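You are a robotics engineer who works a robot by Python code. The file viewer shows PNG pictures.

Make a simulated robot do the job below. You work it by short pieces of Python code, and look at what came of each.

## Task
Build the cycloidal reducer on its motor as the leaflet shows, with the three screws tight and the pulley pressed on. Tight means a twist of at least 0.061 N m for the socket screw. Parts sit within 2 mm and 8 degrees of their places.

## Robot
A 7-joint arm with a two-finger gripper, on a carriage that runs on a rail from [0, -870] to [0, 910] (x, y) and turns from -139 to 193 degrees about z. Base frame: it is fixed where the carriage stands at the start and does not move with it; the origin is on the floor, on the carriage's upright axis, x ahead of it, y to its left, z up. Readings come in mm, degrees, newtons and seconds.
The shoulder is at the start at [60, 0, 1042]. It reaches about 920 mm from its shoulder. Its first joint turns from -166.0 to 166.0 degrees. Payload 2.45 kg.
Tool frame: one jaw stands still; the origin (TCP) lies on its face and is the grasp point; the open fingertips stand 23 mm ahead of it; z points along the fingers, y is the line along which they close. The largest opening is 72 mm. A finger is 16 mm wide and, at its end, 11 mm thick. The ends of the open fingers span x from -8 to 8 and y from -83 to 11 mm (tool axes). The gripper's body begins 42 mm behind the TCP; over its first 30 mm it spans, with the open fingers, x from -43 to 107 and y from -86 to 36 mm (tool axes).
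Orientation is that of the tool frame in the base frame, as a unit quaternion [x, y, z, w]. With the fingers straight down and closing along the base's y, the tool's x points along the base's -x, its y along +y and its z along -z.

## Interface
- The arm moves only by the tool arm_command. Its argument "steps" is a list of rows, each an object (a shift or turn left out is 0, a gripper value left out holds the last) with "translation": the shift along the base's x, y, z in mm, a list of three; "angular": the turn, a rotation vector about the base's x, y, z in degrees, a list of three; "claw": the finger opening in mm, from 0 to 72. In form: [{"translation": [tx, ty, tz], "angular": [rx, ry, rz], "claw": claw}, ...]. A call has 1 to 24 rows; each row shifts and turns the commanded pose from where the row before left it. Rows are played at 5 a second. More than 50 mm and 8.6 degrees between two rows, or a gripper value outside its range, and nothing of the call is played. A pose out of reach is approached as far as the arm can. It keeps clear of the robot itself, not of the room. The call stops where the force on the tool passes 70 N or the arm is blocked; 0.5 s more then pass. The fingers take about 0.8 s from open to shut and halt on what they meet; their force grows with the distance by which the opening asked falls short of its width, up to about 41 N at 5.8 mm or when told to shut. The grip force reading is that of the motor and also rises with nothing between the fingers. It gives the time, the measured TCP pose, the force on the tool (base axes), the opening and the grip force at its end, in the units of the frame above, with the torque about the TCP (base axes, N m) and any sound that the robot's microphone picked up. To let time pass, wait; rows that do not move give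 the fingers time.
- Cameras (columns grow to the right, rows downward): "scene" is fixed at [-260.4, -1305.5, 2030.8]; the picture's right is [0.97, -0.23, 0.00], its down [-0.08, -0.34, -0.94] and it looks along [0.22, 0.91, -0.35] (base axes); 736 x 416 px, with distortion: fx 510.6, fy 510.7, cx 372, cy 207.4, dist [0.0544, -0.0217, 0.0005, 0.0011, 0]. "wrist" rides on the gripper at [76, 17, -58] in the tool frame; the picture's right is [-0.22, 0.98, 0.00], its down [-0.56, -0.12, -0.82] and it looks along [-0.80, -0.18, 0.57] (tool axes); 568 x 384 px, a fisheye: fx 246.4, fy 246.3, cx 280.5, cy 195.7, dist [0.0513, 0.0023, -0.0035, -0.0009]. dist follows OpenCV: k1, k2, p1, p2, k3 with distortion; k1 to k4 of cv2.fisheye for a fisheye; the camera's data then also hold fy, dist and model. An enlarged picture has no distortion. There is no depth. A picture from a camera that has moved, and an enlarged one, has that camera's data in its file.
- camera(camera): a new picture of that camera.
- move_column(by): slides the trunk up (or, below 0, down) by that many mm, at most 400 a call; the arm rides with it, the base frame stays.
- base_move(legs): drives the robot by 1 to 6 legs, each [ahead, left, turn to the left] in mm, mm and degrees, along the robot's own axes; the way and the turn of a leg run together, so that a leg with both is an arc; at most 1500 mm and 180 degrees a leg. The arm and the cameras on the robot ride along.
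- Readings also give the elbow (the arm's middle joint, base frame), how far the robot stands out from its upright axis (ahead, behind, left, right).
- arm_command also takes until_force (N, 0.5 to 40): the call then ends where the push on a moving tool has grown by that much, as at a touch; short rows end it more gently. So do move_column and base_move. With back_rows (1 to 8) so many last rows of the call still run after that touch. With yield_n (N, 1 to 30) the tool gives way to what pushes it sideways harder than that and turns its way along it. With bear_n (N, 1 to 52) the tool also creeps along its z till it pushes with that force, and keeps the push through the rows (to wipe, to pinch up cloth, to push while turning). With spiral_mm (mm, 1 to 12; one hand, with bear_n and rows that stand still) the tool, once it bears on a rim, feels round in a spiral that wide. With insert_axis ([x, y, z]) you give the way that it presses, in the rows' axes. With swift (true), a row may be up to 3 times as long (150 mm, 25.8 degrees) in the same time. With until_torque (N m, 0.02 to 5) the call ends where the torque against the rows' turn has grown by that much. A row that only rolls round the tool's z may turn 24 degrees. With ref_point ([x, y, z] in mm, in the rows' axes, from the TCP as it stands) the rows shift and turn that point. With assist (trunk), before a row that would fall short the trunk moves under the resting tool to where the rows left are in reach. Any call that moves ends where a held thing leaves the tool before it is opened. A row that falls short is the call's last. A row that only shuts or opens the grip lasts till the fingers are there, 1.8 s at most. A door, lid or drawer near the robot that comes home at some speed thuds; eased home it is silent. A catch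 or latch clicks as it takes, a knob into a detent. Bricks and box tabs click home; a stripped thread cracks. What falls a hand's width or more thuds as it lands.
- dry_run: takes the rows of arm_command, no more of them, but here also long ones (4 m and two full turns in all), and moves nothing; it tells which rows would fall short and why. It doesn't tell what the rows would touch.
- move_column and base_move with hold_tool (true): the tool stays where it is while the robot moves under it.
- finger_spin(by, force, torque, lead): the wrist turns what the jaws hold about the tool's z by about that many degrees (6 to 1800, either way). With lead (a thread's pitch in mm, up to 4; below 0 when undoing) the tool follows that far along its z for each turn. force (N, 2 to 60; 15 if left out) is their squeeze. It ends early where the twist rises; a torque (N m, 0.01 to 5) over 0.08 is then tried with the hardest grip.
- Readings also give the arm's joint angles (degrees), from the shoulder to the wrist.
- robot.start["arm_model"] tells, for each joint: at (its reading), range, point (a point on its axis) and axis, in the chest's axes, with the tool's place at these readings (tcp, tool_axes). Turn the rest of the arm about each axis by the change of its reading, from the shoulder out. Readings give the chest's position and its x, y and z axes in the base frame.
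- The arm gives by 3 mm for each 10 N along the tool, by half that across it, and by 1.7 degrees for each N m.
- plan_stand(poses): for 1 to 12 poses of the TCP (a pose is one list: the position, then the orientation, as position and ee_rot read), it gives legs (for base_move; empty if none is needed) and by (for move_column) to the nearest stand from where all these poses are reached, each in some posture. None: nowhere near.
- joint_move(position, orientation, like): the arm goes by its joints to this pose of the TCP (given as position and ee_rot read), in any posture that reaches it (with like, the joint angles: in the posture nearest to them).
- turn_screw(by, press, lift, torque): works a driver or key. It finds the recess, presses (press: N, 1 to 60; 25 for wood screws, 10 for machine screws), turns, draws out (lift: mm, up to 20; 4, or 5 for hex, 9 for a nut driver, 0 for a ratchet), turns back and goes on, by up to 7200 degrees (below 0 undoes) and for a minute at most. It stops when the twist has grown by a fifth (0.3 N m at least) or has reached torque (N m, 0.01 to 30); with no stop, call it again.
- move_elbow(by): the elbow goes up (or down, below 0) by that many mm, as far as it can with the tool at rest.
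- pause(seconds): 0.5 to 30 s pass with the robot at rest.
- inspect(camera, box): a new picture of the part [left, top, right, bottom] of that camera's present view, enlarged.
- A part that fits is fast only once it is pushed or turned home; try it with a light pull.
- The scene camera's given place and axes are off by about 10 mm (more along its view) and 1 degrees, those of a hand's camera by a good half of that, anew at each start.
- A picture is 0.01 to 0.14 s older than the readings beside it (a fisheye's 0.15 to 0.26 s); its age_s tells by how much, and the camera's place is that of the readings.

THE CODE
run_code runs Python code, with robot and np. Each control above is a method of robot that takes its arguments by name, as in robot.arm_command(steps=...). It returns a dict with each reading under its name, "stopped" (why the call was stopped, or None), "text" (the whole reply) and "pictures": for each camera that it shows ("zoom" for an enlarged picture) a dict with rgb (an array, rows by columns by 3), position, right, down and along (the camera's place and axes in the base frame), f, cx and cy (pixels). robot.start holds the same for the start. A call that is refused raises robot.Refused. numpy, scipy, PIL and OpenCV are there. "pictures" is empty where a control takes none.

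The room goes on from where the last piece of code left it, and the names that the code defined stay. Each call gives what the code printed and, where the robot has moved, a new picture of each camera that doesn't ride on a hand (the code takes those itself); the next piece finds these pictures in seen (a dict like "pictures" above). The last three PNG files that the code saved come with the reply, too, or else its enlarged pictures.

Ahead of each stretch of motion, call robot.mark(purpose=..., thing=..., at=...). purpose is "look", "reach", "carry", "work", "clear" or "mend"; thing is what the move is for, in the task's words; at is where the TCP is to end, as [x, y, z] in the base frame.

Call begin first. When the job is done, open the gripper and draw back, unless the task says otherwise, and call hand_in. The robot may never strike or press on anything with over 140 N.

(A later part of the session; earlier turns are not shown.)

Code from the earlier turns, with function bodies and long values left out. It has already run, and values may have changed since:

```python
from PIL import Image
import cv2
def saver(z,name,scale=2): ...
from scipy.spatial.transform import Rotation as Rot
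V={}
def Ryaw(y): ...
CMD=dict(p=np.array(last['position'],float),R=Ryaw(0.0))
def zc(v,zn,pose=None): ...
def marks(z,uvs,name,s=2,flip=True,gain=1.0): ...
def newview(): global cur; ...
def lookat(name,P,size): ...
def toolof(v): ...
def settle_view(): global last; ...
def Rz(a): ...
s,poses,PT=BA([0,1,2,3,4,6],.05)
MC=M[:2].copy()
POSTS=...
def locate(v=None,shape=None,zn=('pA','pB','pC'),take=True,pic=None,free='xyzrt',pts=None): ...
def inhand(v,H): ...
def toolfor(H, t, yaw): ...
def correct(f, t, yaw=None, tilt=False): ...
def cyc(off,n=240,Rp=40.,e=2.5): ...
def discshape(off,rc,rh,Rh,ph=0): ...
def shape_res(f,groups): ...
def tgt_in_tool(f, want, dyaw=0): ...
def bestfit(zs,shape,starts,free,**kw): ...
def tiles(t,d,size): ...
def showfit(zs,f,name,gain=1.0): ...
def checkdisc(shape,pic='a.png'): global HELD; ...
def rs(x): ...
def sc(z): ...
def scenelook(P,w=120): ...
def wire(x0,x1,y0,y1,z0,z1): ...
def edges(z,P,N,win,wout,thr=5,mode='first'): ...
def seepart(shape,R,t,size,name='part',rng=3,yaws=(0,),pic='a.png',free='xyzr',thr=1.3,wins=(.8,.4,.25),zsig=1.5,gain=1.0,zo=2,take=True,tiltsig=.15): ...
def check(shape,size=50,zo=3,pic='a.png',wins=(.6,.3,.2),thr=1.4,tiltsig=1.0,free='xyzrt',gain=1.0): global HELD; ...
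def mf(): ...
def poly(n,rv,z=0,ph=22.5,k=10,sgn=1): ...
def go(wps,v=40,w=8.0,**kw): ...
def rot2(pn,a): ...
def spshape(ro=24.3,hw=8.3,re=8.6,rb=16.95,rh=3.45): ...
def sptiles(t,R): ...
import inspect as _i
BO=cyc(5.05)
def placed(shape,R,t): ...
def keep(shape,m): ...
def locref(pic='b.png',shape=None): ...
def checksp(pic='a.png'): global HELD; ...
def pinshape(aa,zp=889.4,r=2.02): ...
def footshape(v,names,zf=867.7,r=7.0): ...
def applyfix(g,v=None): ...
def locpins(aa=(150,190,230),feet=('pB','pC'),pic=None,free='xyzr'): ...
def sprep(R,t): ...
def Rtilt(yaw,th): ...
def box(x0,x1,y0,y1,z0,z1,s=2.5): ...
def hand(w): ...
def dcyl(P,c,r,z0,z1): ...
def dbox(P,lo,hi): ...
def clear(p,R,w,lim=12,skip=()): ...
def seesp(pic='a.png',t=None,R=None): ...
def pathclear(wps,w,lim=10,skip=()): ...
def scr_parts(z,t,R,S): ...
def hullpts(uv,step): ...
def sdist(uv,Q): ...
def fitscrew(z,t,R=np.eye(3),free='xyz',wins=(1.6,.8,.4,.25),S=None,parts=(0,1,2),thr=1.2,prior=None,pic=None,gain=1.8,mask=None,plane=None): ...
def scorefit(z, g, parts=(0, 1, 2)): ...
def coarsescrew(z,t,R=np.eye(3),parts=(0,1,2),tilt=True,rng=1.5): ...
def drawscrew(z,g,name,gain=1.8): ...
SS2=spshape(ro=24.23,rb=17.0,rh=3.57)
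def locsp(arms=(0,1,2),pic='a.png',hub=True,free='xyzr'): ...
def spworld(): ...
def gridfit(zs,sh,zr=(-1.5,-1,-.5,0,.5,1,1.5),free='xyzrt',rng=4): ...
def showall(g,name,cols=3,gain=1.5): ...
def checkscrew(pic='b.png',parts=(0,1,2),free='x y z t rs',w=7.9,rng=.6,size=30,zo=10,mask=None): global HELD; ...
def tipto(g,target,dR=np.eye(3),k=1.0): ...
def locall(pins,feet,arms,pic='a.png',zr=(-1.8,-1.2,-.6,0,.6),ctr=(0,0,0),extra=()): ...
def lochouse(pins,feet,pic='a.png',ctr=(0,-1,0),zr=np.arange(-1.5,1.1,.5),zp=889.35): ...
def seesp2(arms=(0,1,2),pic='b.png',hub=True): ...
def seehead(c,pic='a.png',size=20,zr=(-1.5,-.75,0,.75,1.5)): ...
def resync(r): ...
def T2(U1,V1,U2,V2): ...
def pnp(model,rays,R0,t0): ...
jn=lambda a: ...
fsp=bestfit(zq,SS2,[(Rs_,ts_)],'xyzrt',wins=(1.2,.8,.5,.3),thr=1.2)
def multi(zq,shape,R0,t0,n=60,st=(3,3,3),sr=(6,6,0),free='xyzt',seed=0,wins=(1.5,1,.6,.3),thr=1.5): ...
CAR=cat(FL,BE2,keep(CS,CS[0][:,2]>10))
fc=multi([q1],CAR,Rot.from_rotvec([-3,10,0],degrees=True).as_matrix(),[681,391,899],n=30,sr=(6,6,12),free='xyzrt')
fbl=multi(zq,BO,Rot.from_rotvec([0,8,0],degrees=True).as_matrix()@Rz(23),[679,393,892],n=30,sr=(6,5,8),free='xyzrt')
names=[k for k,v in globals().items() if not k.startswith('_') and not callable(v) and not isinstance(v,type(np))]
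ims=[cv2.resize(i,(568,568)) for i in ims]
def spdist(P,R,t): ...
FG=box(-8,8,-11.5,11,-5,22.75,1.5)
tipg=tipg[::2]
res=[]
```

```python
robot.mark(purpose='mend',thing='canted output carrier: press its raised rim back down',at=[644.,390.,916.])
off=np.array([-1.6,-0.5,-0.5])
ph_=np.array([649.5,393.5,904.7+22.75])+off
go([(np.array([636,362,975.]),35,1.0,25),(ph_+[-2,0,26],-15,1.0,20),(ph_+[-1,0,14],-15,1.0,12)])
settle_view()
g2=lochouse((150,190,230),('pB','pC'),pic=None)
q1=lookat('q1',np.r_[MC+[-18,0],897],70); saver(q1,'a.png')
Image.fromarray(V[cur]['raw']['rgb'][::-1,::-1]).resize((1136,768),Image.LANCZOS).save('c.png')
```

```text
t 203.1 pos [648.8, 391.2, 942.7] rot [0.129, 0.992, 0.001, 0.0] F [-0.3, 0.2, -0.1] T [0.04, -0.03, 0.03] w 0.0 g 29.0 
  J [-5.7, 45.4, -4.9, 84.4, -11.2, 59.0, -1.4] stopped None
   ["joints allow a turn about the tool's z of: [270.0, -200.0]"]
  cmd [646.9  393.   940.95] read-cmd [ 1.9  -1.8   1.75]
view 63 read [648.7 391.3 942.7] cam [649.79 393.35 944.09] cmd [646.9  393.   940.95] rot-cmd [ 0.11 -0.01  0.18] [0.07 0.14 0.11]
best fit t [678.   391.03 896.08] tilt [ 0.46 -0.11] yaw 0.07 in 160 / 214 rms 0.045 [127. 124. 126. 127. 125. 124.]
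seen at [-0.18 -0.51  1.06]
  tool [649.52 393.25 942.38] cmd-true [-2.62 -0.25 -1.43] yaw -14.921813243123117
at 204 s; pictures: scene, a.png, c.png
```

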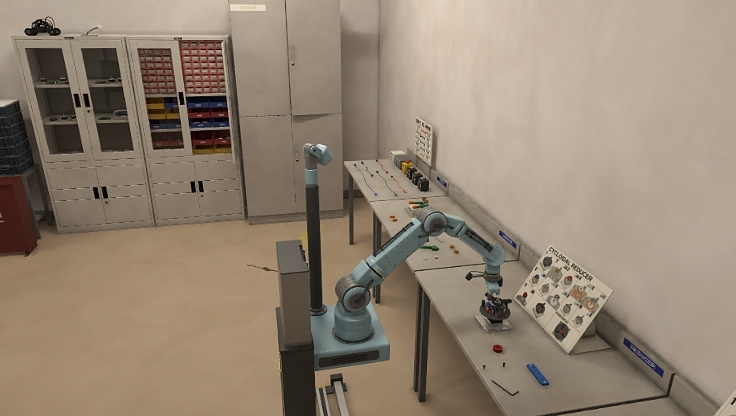

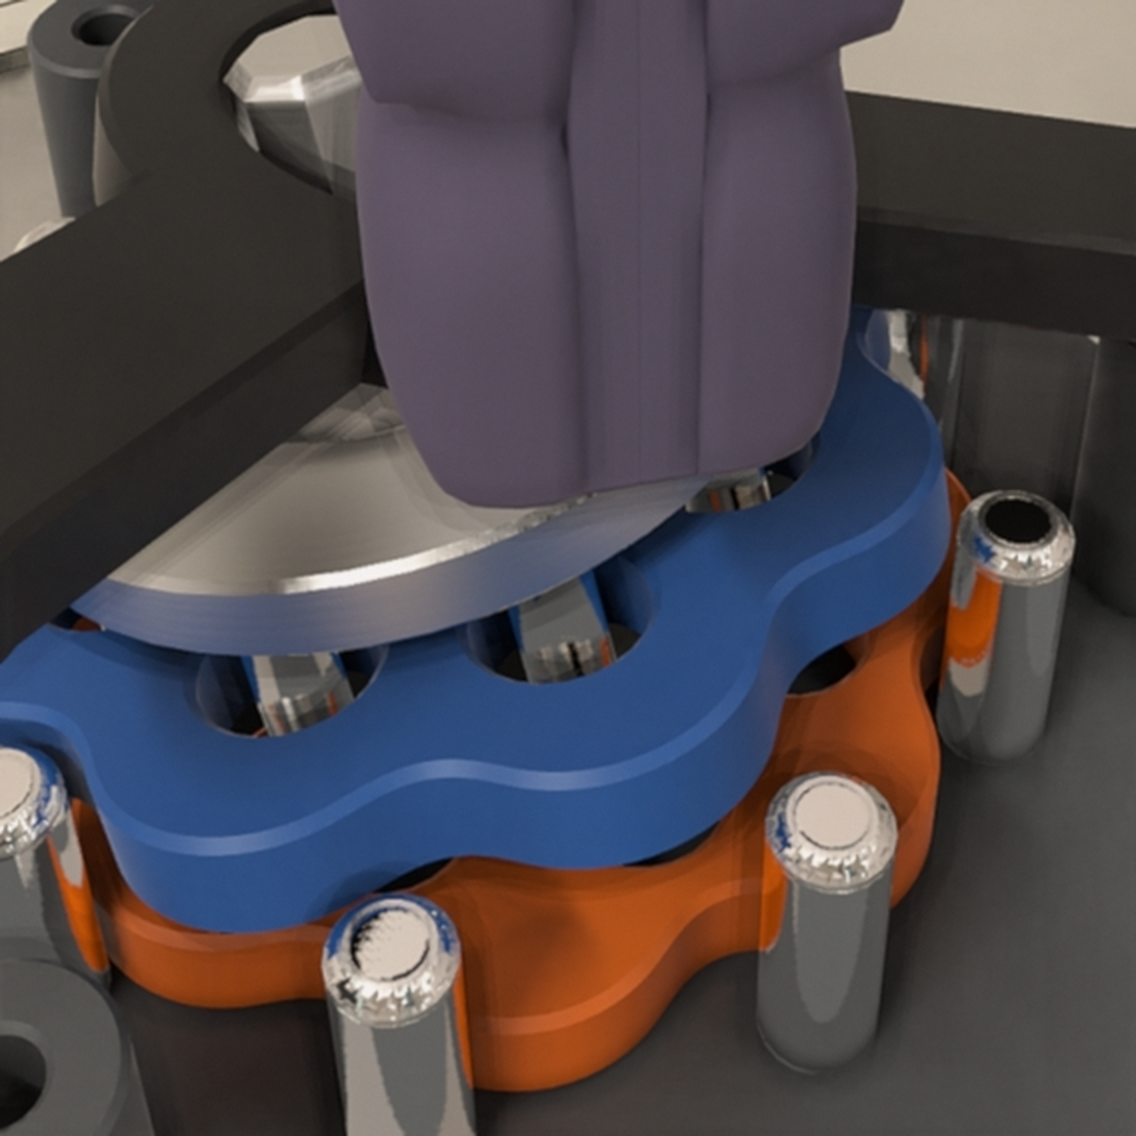

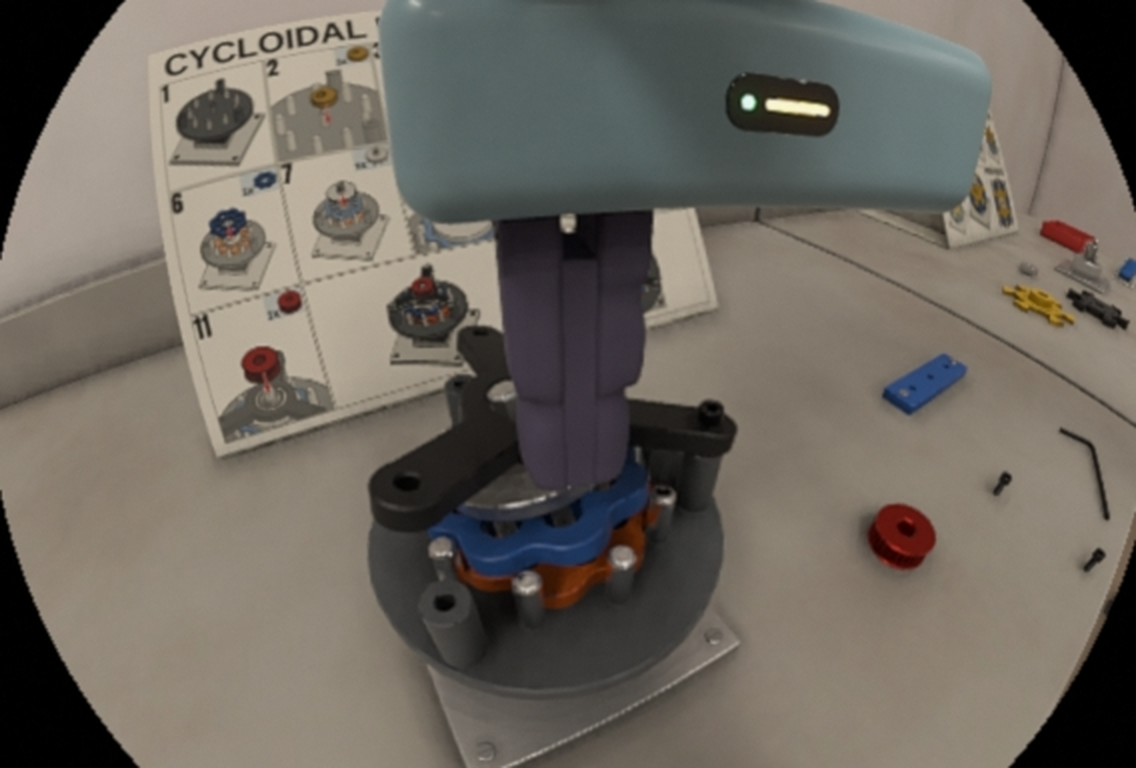

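```python
fc=bestfit([zc(62,'q1'),q1],CAR,[(fc['R'],fc['t'])],'xyzrt',wins=(1,.6,.3),thr=1.5); print(fc['R'][:,2])
fbl=bestfit([zc(62,'q4'),zc(62,'q5'),q1],BO,[(fbl['R'],fbl['t'])],'xyzrt',wins=(1,.6,.3),thr=1.5); print(fbl['R'][:,2])
e1=lookat('e1',fsp['t']+fsp['R']@Rz(120)@[45,0,0],50); e2=lookat('e2',np.r_[POSTS['pB'][:2],901],30)
fsp=bestfit([zc(62,'q1'),zc(62,'q2'),zc(62,'q3'),e1,e2],SS2,[(fsp['R'],fsp['t'])],'xyzrt',wins=(1,.6,.3),thr=1.3)
marks(q1,[fc['uv'][-1],fbl['uv'][-1]],'a.png'); saver(e2,'b.png')
Rt,pt=toolof(cur)
def landing(x,y,R):
    T=tipg@R.T+[x,y,0]; rel_=T[:,:2]-fc['t'][:2]; n=fc['R'][:,2]; zz_=fc['t'][2]-(rel_@n[:2])/n[2]
    rr=np.sqrt((rel_**2).sum(1)+(zz_-fc['t'][2])**2); on=rr<28.4; ztop=zz_[on].max()
    return 28.4-rr.min(),spdist(FG@R.T+[x,y,ztop+22.75],fsp['R'],fsp['t']).min(),ztop
for dx in (0,.5,1,1.5): print(dx,landing(pt[0]+dx,pt[1],Ryaw(-15)))
```

```text
best fit t [684.79 394.42 896.89] tilt [-6.7  13.66] yaw -1.18 in 224 / 360 rms 0.062 [147.]
[0.24 0.11 0.97]
best fit t [680.15 394.49 890.73] tilt [0.17 9.96] yaw 23.49 in 109 / 148 rms 0.058 [76.]
[0.16 0.07 0.98]
best fit t [686.   386.69 913.08] tilt [11.75  3.42] yaw 2.15 in 490 / 562 rms 0.049 [378.]
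0 (np.float64(2.003322388172556), np.float64(3.1886088524316265), np.float64(903.8982997906378))
0.5 (np.float64(2.506676770363832), np.float64(2.7084995559678817), np.float64(903.9463575514079))
1 (np.float64(3.009570427568921), np.float64(2.2400785096473648), np.float64(904.0798109858065))
1.5 (np.float64(3.5119754311987776), np.float64(1.7649558649081953), np.float64(904.1278687465766))
at 204 s; pictures: a.png, b.png
```

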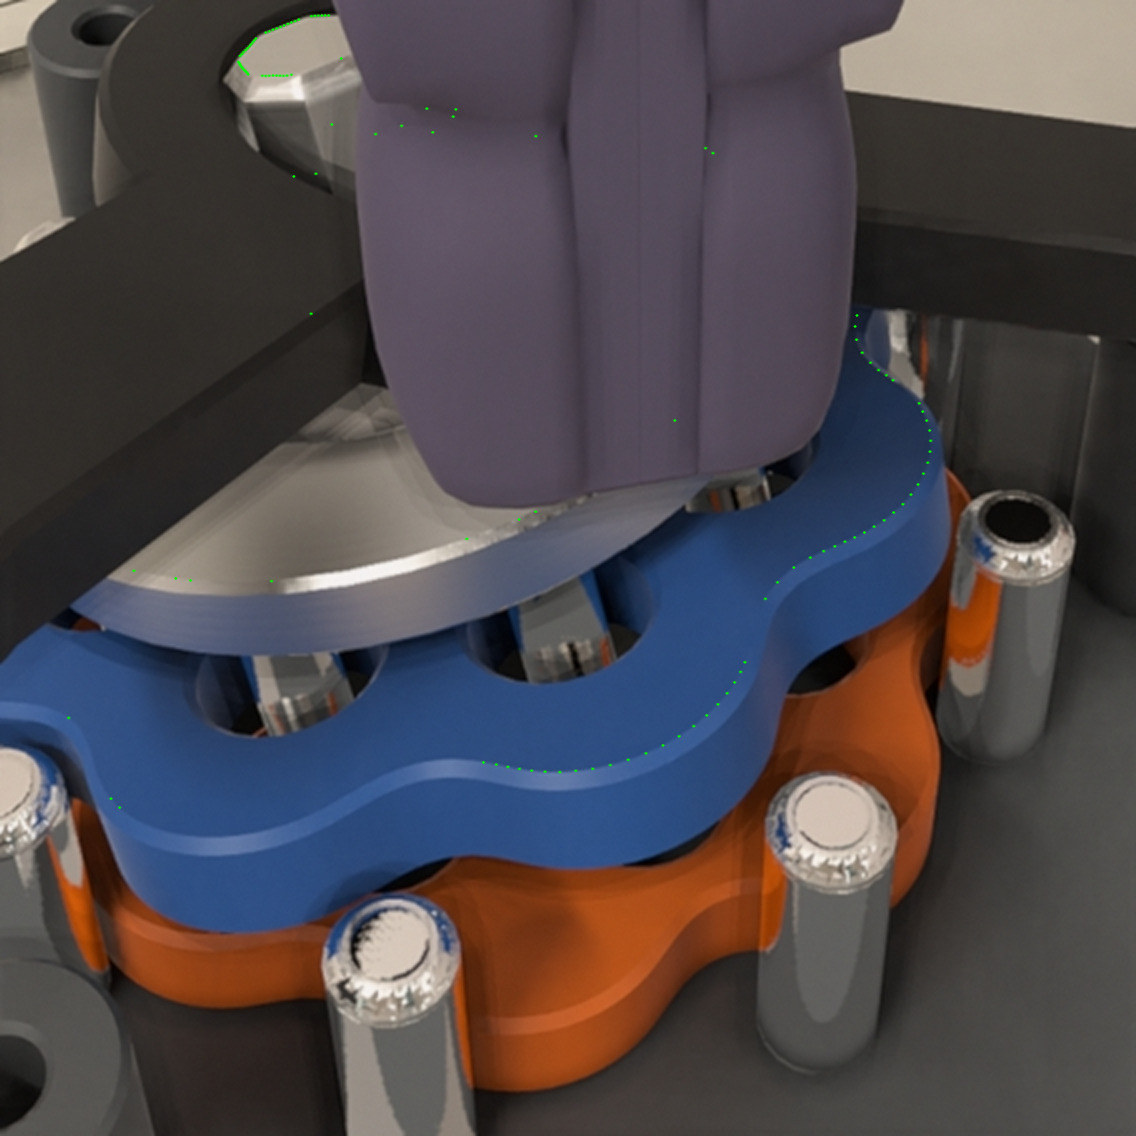

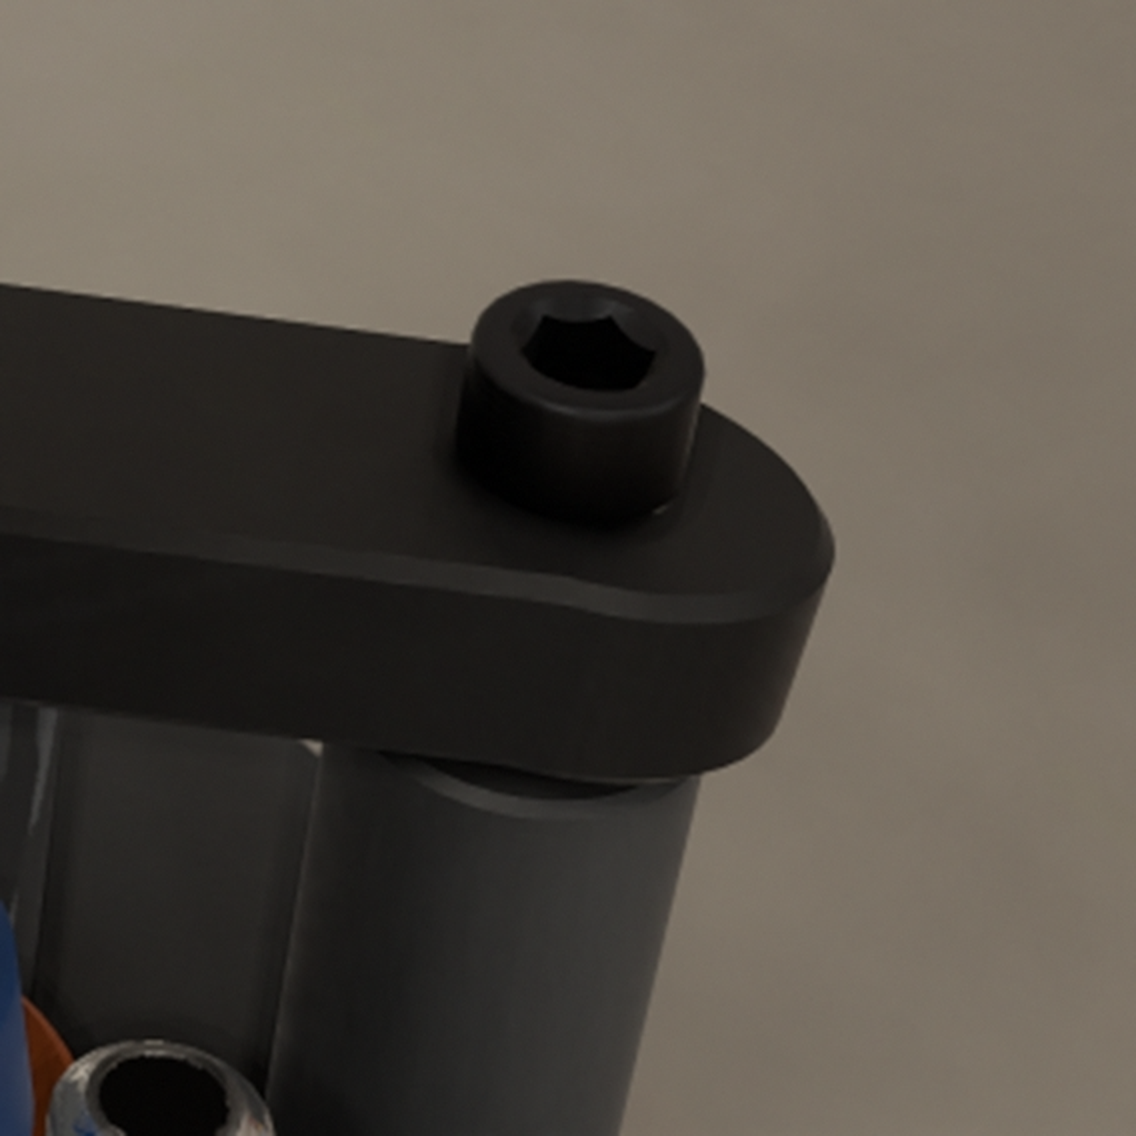

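```python
pc=CMD['p']+[0.6,0,904.0+22.75-pt[2]]
go([(pc+[0,0,2],None,None,7)],until_force=3)
go([(pc,None,None,2),(pc+[-2.6,-1.0,-6.0],None,None,1.3)],until_force=5)
settle_view()
def state(pic='a.png'):
    g2=lochouse((150,190,230),('pB','pC'),pic=None)
    q1=lookat('q1',np.r_[MC+[-18,0],897],70); saver(q1,pic)
    saver(lookat('all',np.r_[MC+[-5,0],895],150),'b.png')
    zz=scenelook([678,391,890],130); Image.fromarray(zz['rgb']).resize((1472,832),Image.LANCZOS).save('c.png')
state()
```

```text
t 204.6 pos [647.3, 392.4, 929.5] rot [0.129, 0.992, 0.001, 0.0] F [0.0, 0.1, 0.6] T [0.03, 0.0, 0.02] w 0.0 g 29.1 
  J [-5.6, 46.4, -4.7, 84.9, -10.6, 57.0, -0.9] stopped None
   ["joints allow a turn about the tool's z of: [270.0, -200.0]"]
  cmd [647.5  393.   927.32] read-cmd [-0.2  -0.6   2.18]
t 206.7 pos [647.8, 391.9, 922.5] rot [0.129, 0.992, 0.002, -0.001] F [-2.1, 0.6, 0.3] T [0.05, 0.01, -0.02] w 0.0 g 28.7 
  J [-5.5, 46.8, -4.6, 85.3, -10.3, 56.2, -0.7] stopped stopped in row 7: the force on the tool changed by as much as was asked; the commanded pose now lies on the row's line, as far along as the tool got
   ["joints allow a turn about the tool's z of: [270.0, -200.0]", "stopped in row 7: the force on the tool changed by as much as was asked; the commanded pose now lies on the row's line, as far along as the tool got"]
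  cmd [646.47 392.61 922.96] read-cmd [ 1.33 -0.71 -0.46]
view 64 read [647.8 391.9 922.6] cam [646.64 393.08 923.72] cmd [646.47 392.61 922.96] rot-cmd [0.24 0.08 0.18] [0.03 0.22 0.17]
best fit t [678.17 391.3  894.77] tilt [-0.02  0.24] yaw -0.12 in 167 / 228 rms 0.043 [114. 126. 115. 137. 114. 137.]
seen at [-0.01 -0.24 -0.24]
  tool [647.11 392.65 923.27] cmd-true [-0.64 -0.05 -0.31] yaw -14.70763065454181
at 207 s; pictures: scene, a.png, b.png, c.png
```

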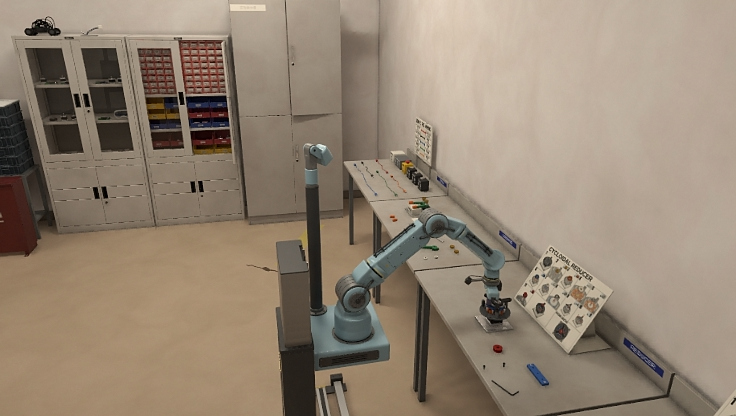

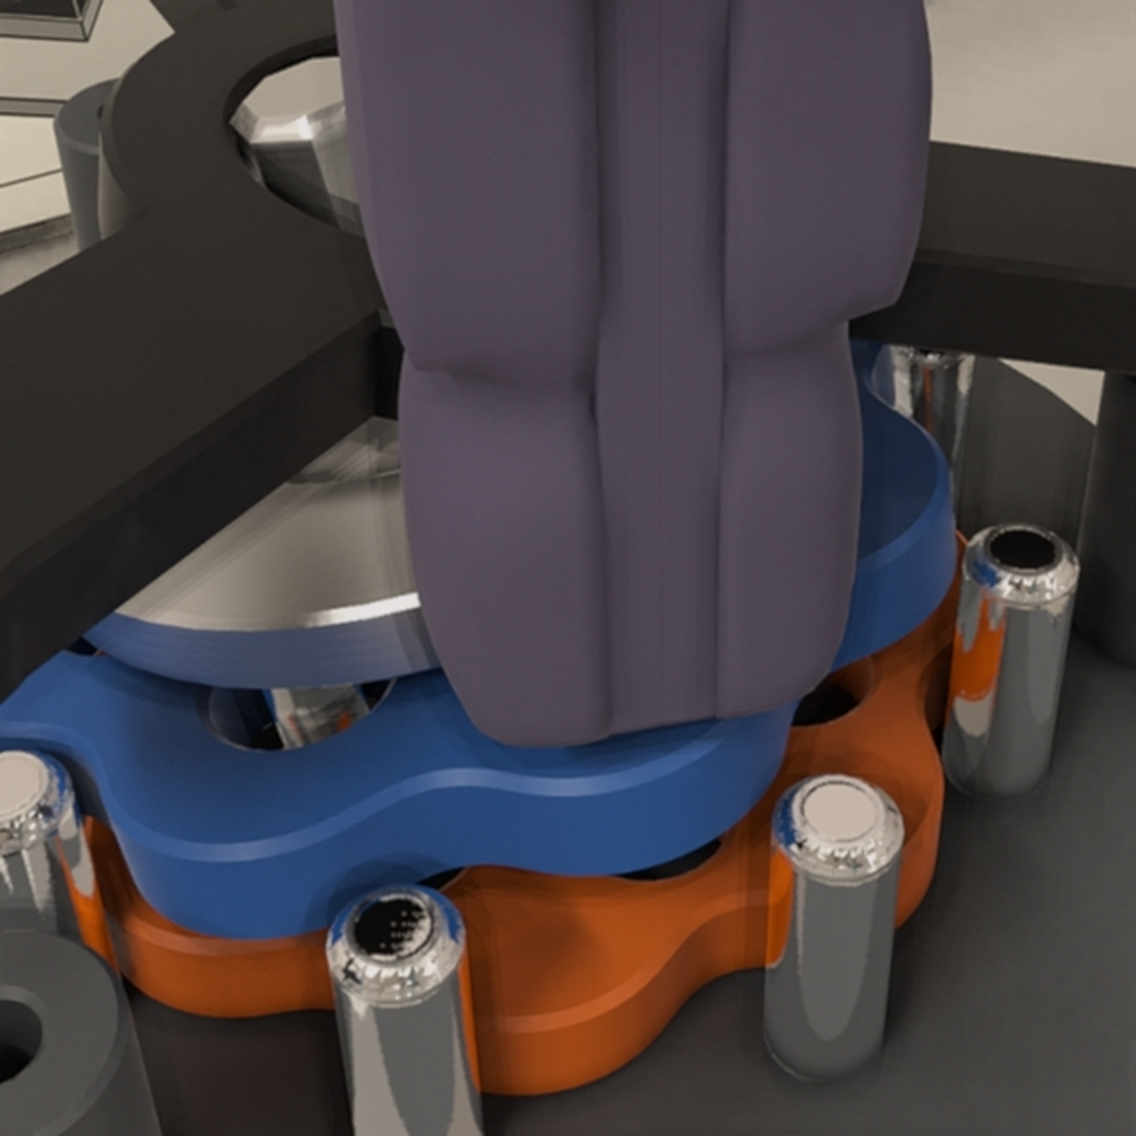

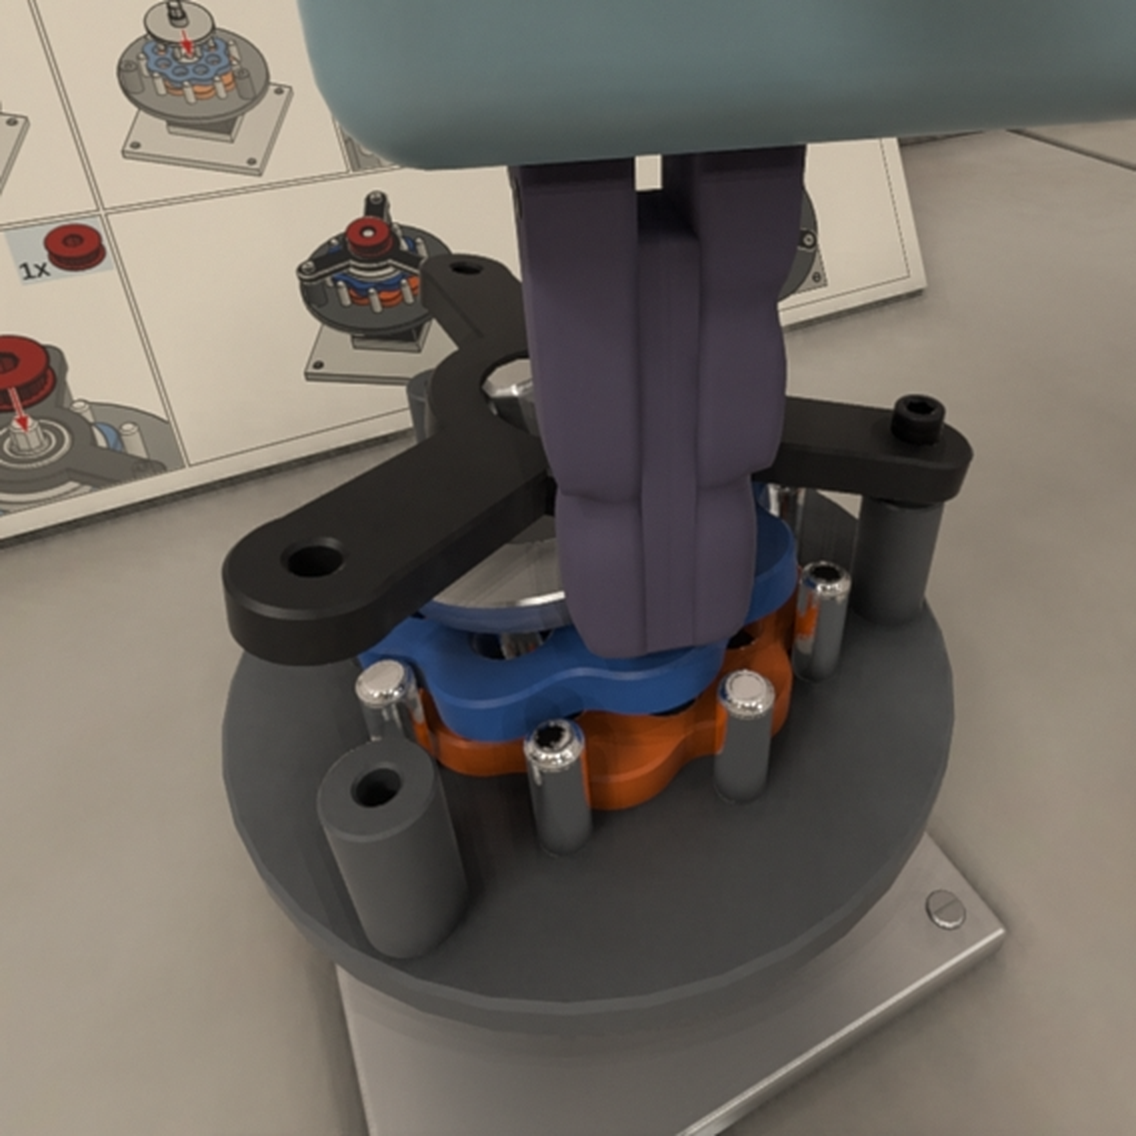

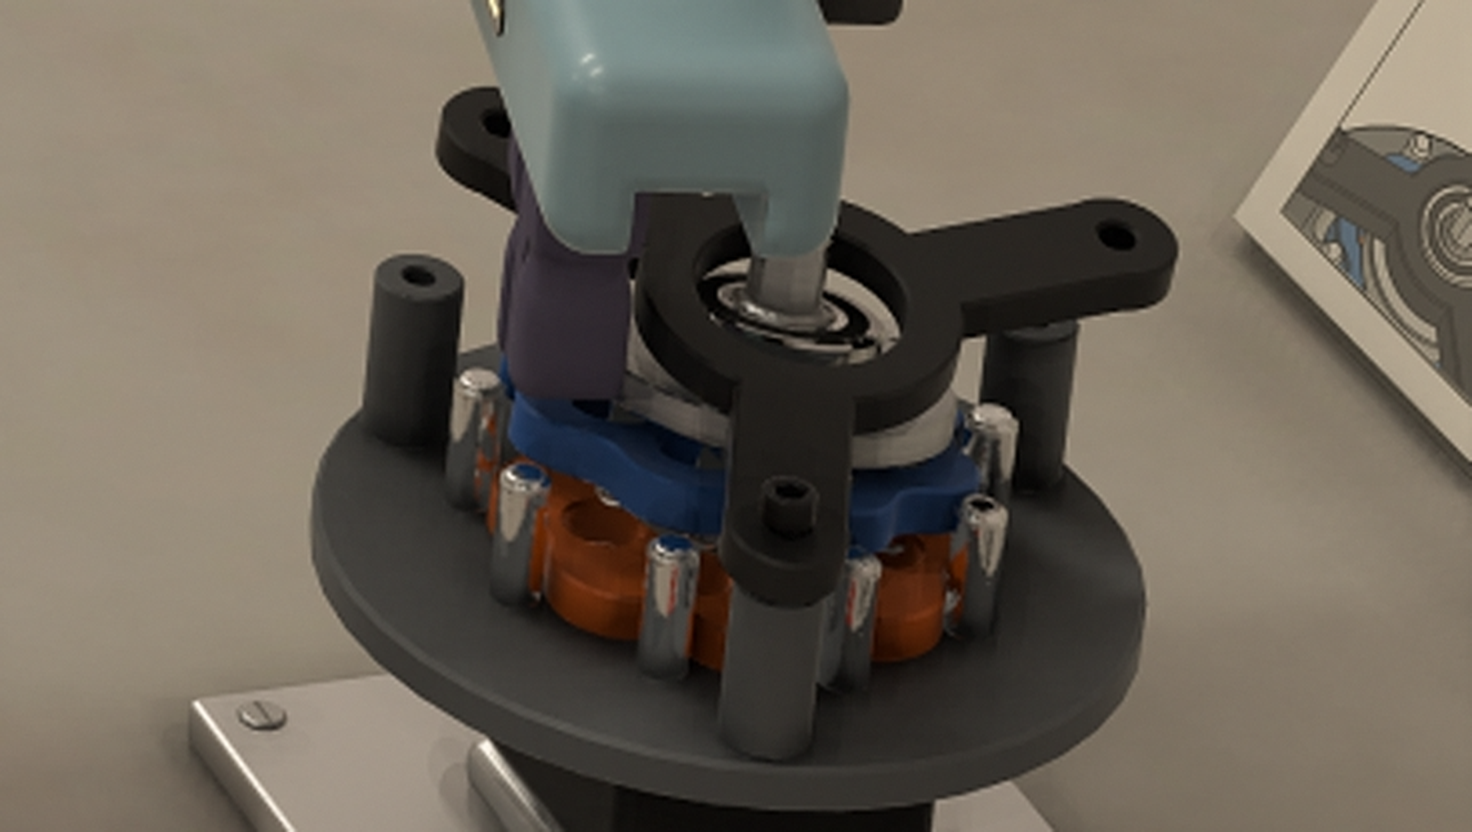

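```python
zsn=scenelook([678,391,890],100)
q1=zc(cur,'q1'); e1=lookat('e1',fsp['t']+fsp['R']@Rz(120)@[45,0,0],50); e2=lookat('e2',np.r_[POSTS['pB'][:2],901],40); e0=lookat('e0',fsp['t']+fsp['R']@[35,0,0],50)
fsp2=multi([e0,e1,e2],SS2,Rz(2)@fsp['R'],fsp['t']+[-1.5,1,0],n=8,st=(1,1,1),sr=(2,2,1.5),free='xyzrt',thr=1.2)
fc2=multi([q1],keep(CAR,np.abs(CAR[0][:,2]-9.1)>1),Rot.from_rotvec([-4,10,0],degrees=True).as_matrix(),[683.5,393.5,897],n=24,st=(1.5,1.5,1.5),sr=(3,3,3),free='xyzrt')
fbl2=multi([q1],BO,fbl['R'],fbl['t'],n=12,st=(1,1,1),sr=(2,2,2),free='xyzrt')
marks(q1,[fc2['uv'][-1],fbl2['uv'][-1]],'a.png'); Image.fromarray(zsn['rgb']).resize((1472,832),Image.LANCZOS).save('c.png')
Rt,pt=toolof(cur); P=(FG@Rt.T+pt-fc2['t'])@fc2['R']; print('finger-flange',dcyl(P,[0,0],29,-5,0).min(),'finger-spider',spdist(FG@Rt.T+pt,fsp2['R'],fsp2['t']).min())
P=(FG@Rt.T+pt-fbl2['t'])@fbl2['R']; print('finger-blue',dcyl(P,[0,0],37,-8,0).min())
```

```text
t [692.66 386.03 909.85] euler [9.97 0.21 2.82] n [ 0.01 -0.17  0.98] 95 146
t [684.03 395.55 897.44] euler [-5.16  9.02  5.08] n [0.15 0.1  0.98] 59 88
t [680.   394.06 890.13] euler [-1.82  9.19 23.86] n [0.13 0.09 0.99] 79 83
finger-flange -1.010051311581393 finger-spider 11.783212681269307
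finger-blue 4.529422726793341
at 207 s; pictures: a.png, c.png
```

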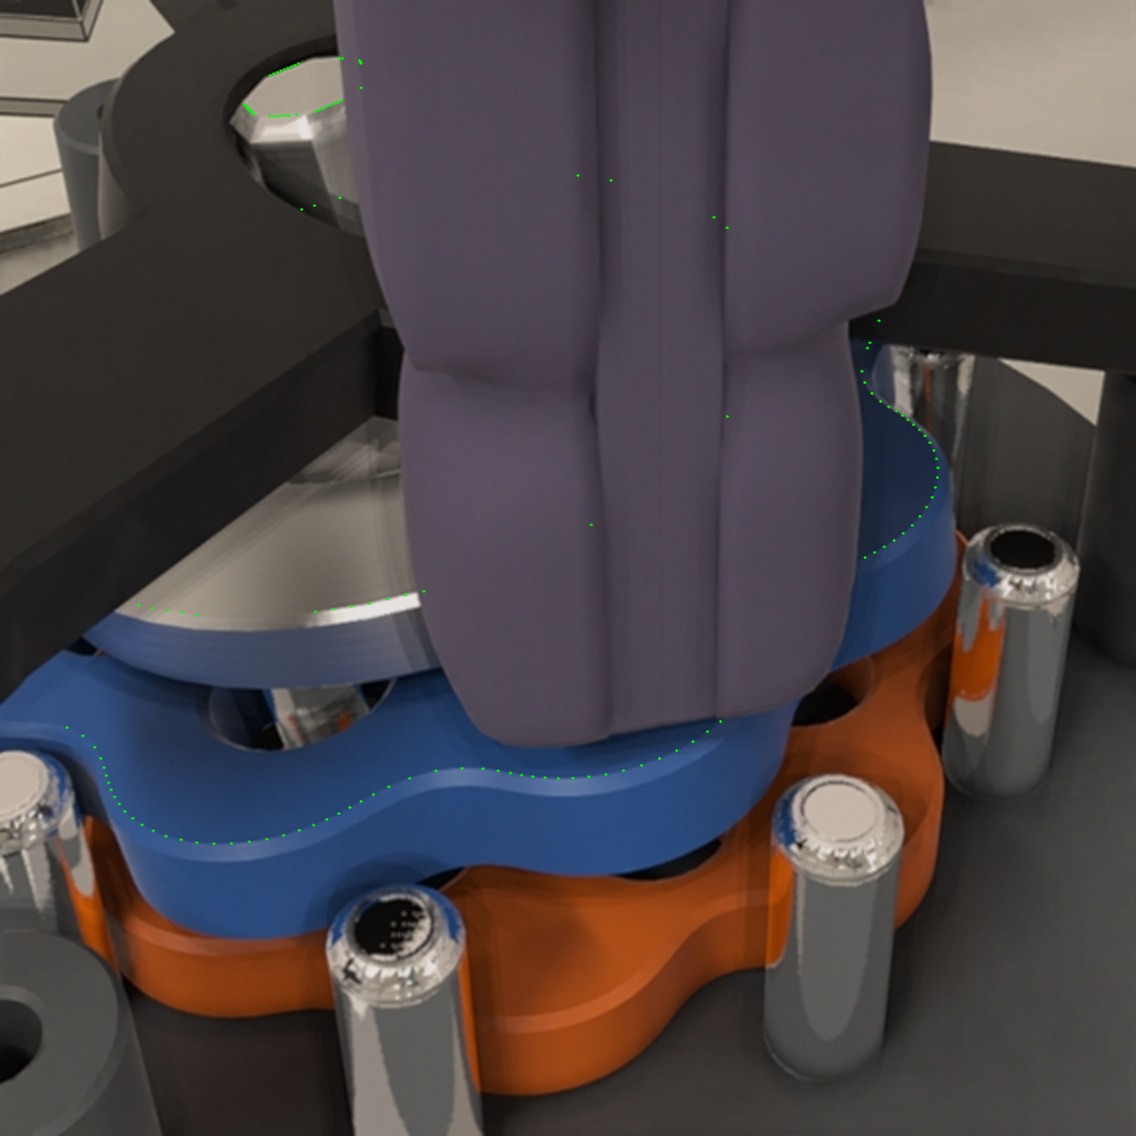

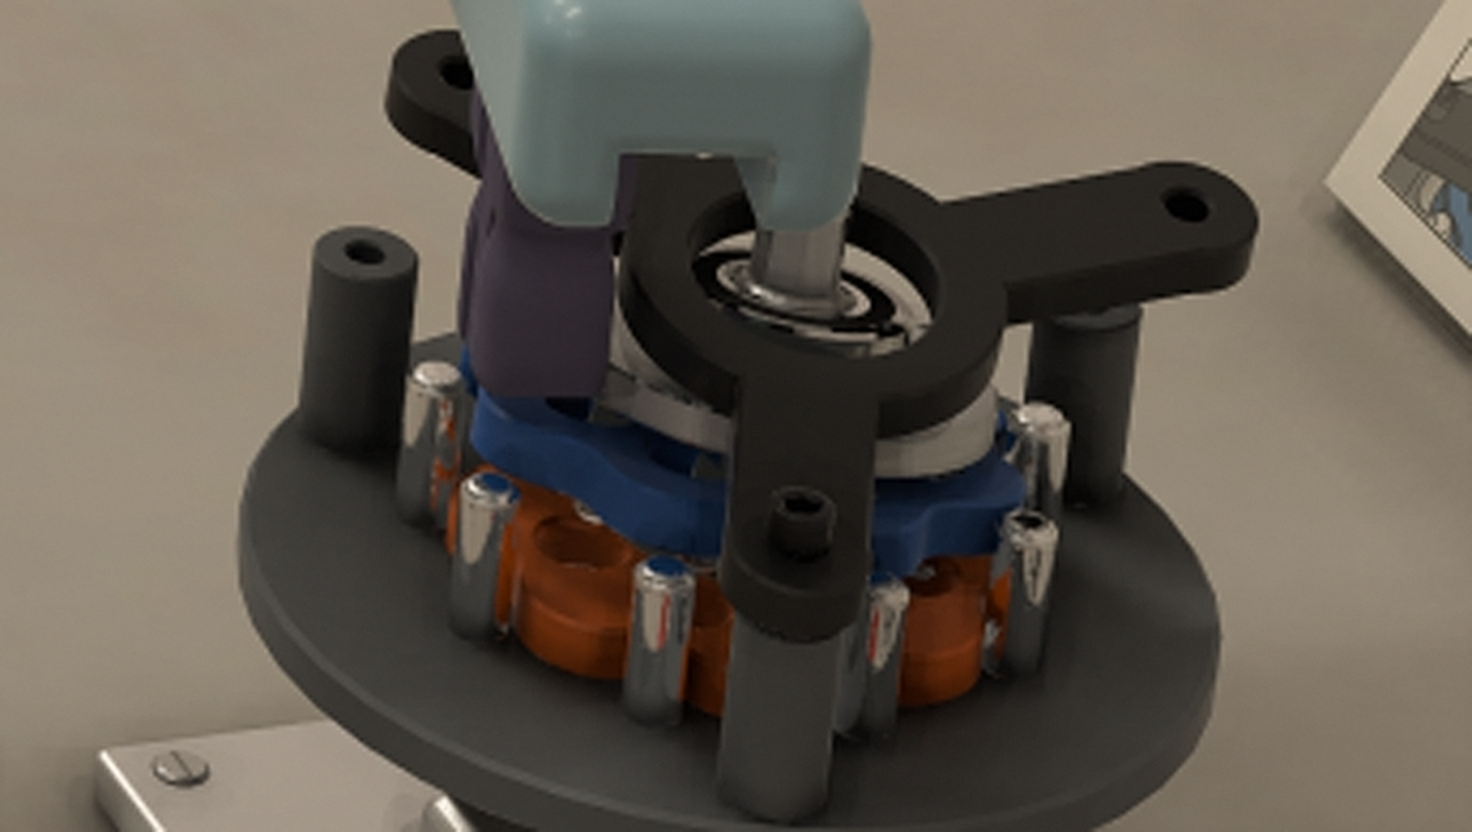

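```python
robot.mark(purpose='mend',thing='canted blue disc: press its high side down',at=[644.,392.5,913.])
p0=CMD['p'].copy()
go([(p0+[-2.6,0.3,0],None,None,1.3)])
go([(p0+[-2.8,0.3,-4],None,None,2),(p0+[-4.0,0.3,-10.0],None,None,1.3)],until_force=6)
settle_view(); state()
```

```text
t 208.3 pos [645.9, 393.0, 922.8] rot [0.129, 0.992, 0.001, 0.0] F [-0.4, -0.1, 0.4] T [0.0, -0.02, 0.05] w 0.0 g 28.5 
  J [-5.6, 46.6, -4.7, 85.9, -10.1, 55.7, -0.5] stopped None
   ["joints allow a turn about the tool's z of: [270.0, -200.0]"]
  cmd [643.87 392.91 922.96] read-cmd [ 2.03  0.09 -0.16]
t 210.3 pos [645.0, 390.8, 914.2] rot [0.129, 0.992, 0.001, 0.0] F [0.6, -0.7, -0.2] T [0.0, 0.0, 0.0] w 0.0 g 28.1 
  J [-5.5, 47.3, -4.6, 86.4, -9.6, 54.2, -0.2] stopped None
   ["joints allow a turn about the tool's z of: [270.0, -200.0]"]
  cmd [642.47 392.91 912.96] read-cmd [ 2.53 -2.11  1.24]
view 65 read [645.  390.8 914.2] cam [644.72 392.58 913.51] cmd [642.47 392.91 912.96] rot-cmd [ 0.11 -0.01  0.18] [0.11 0.11 0.09]
best fit t [678.71 391.13 895.14] tilt [-0.18  0.5 ] yaw -0.23 in 156 / 202 rms 0.038 [132. 121. 123. 121. 122. 121.]
seen at [ 0.53 -0.4   0.13]
  tool [644.17 391.9  913.43] cmd-true [-1.69  1.01 -0.47] yaw -14.638105212217273
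at 211 s; pictures: scene, a.png, b.png, c.png
```

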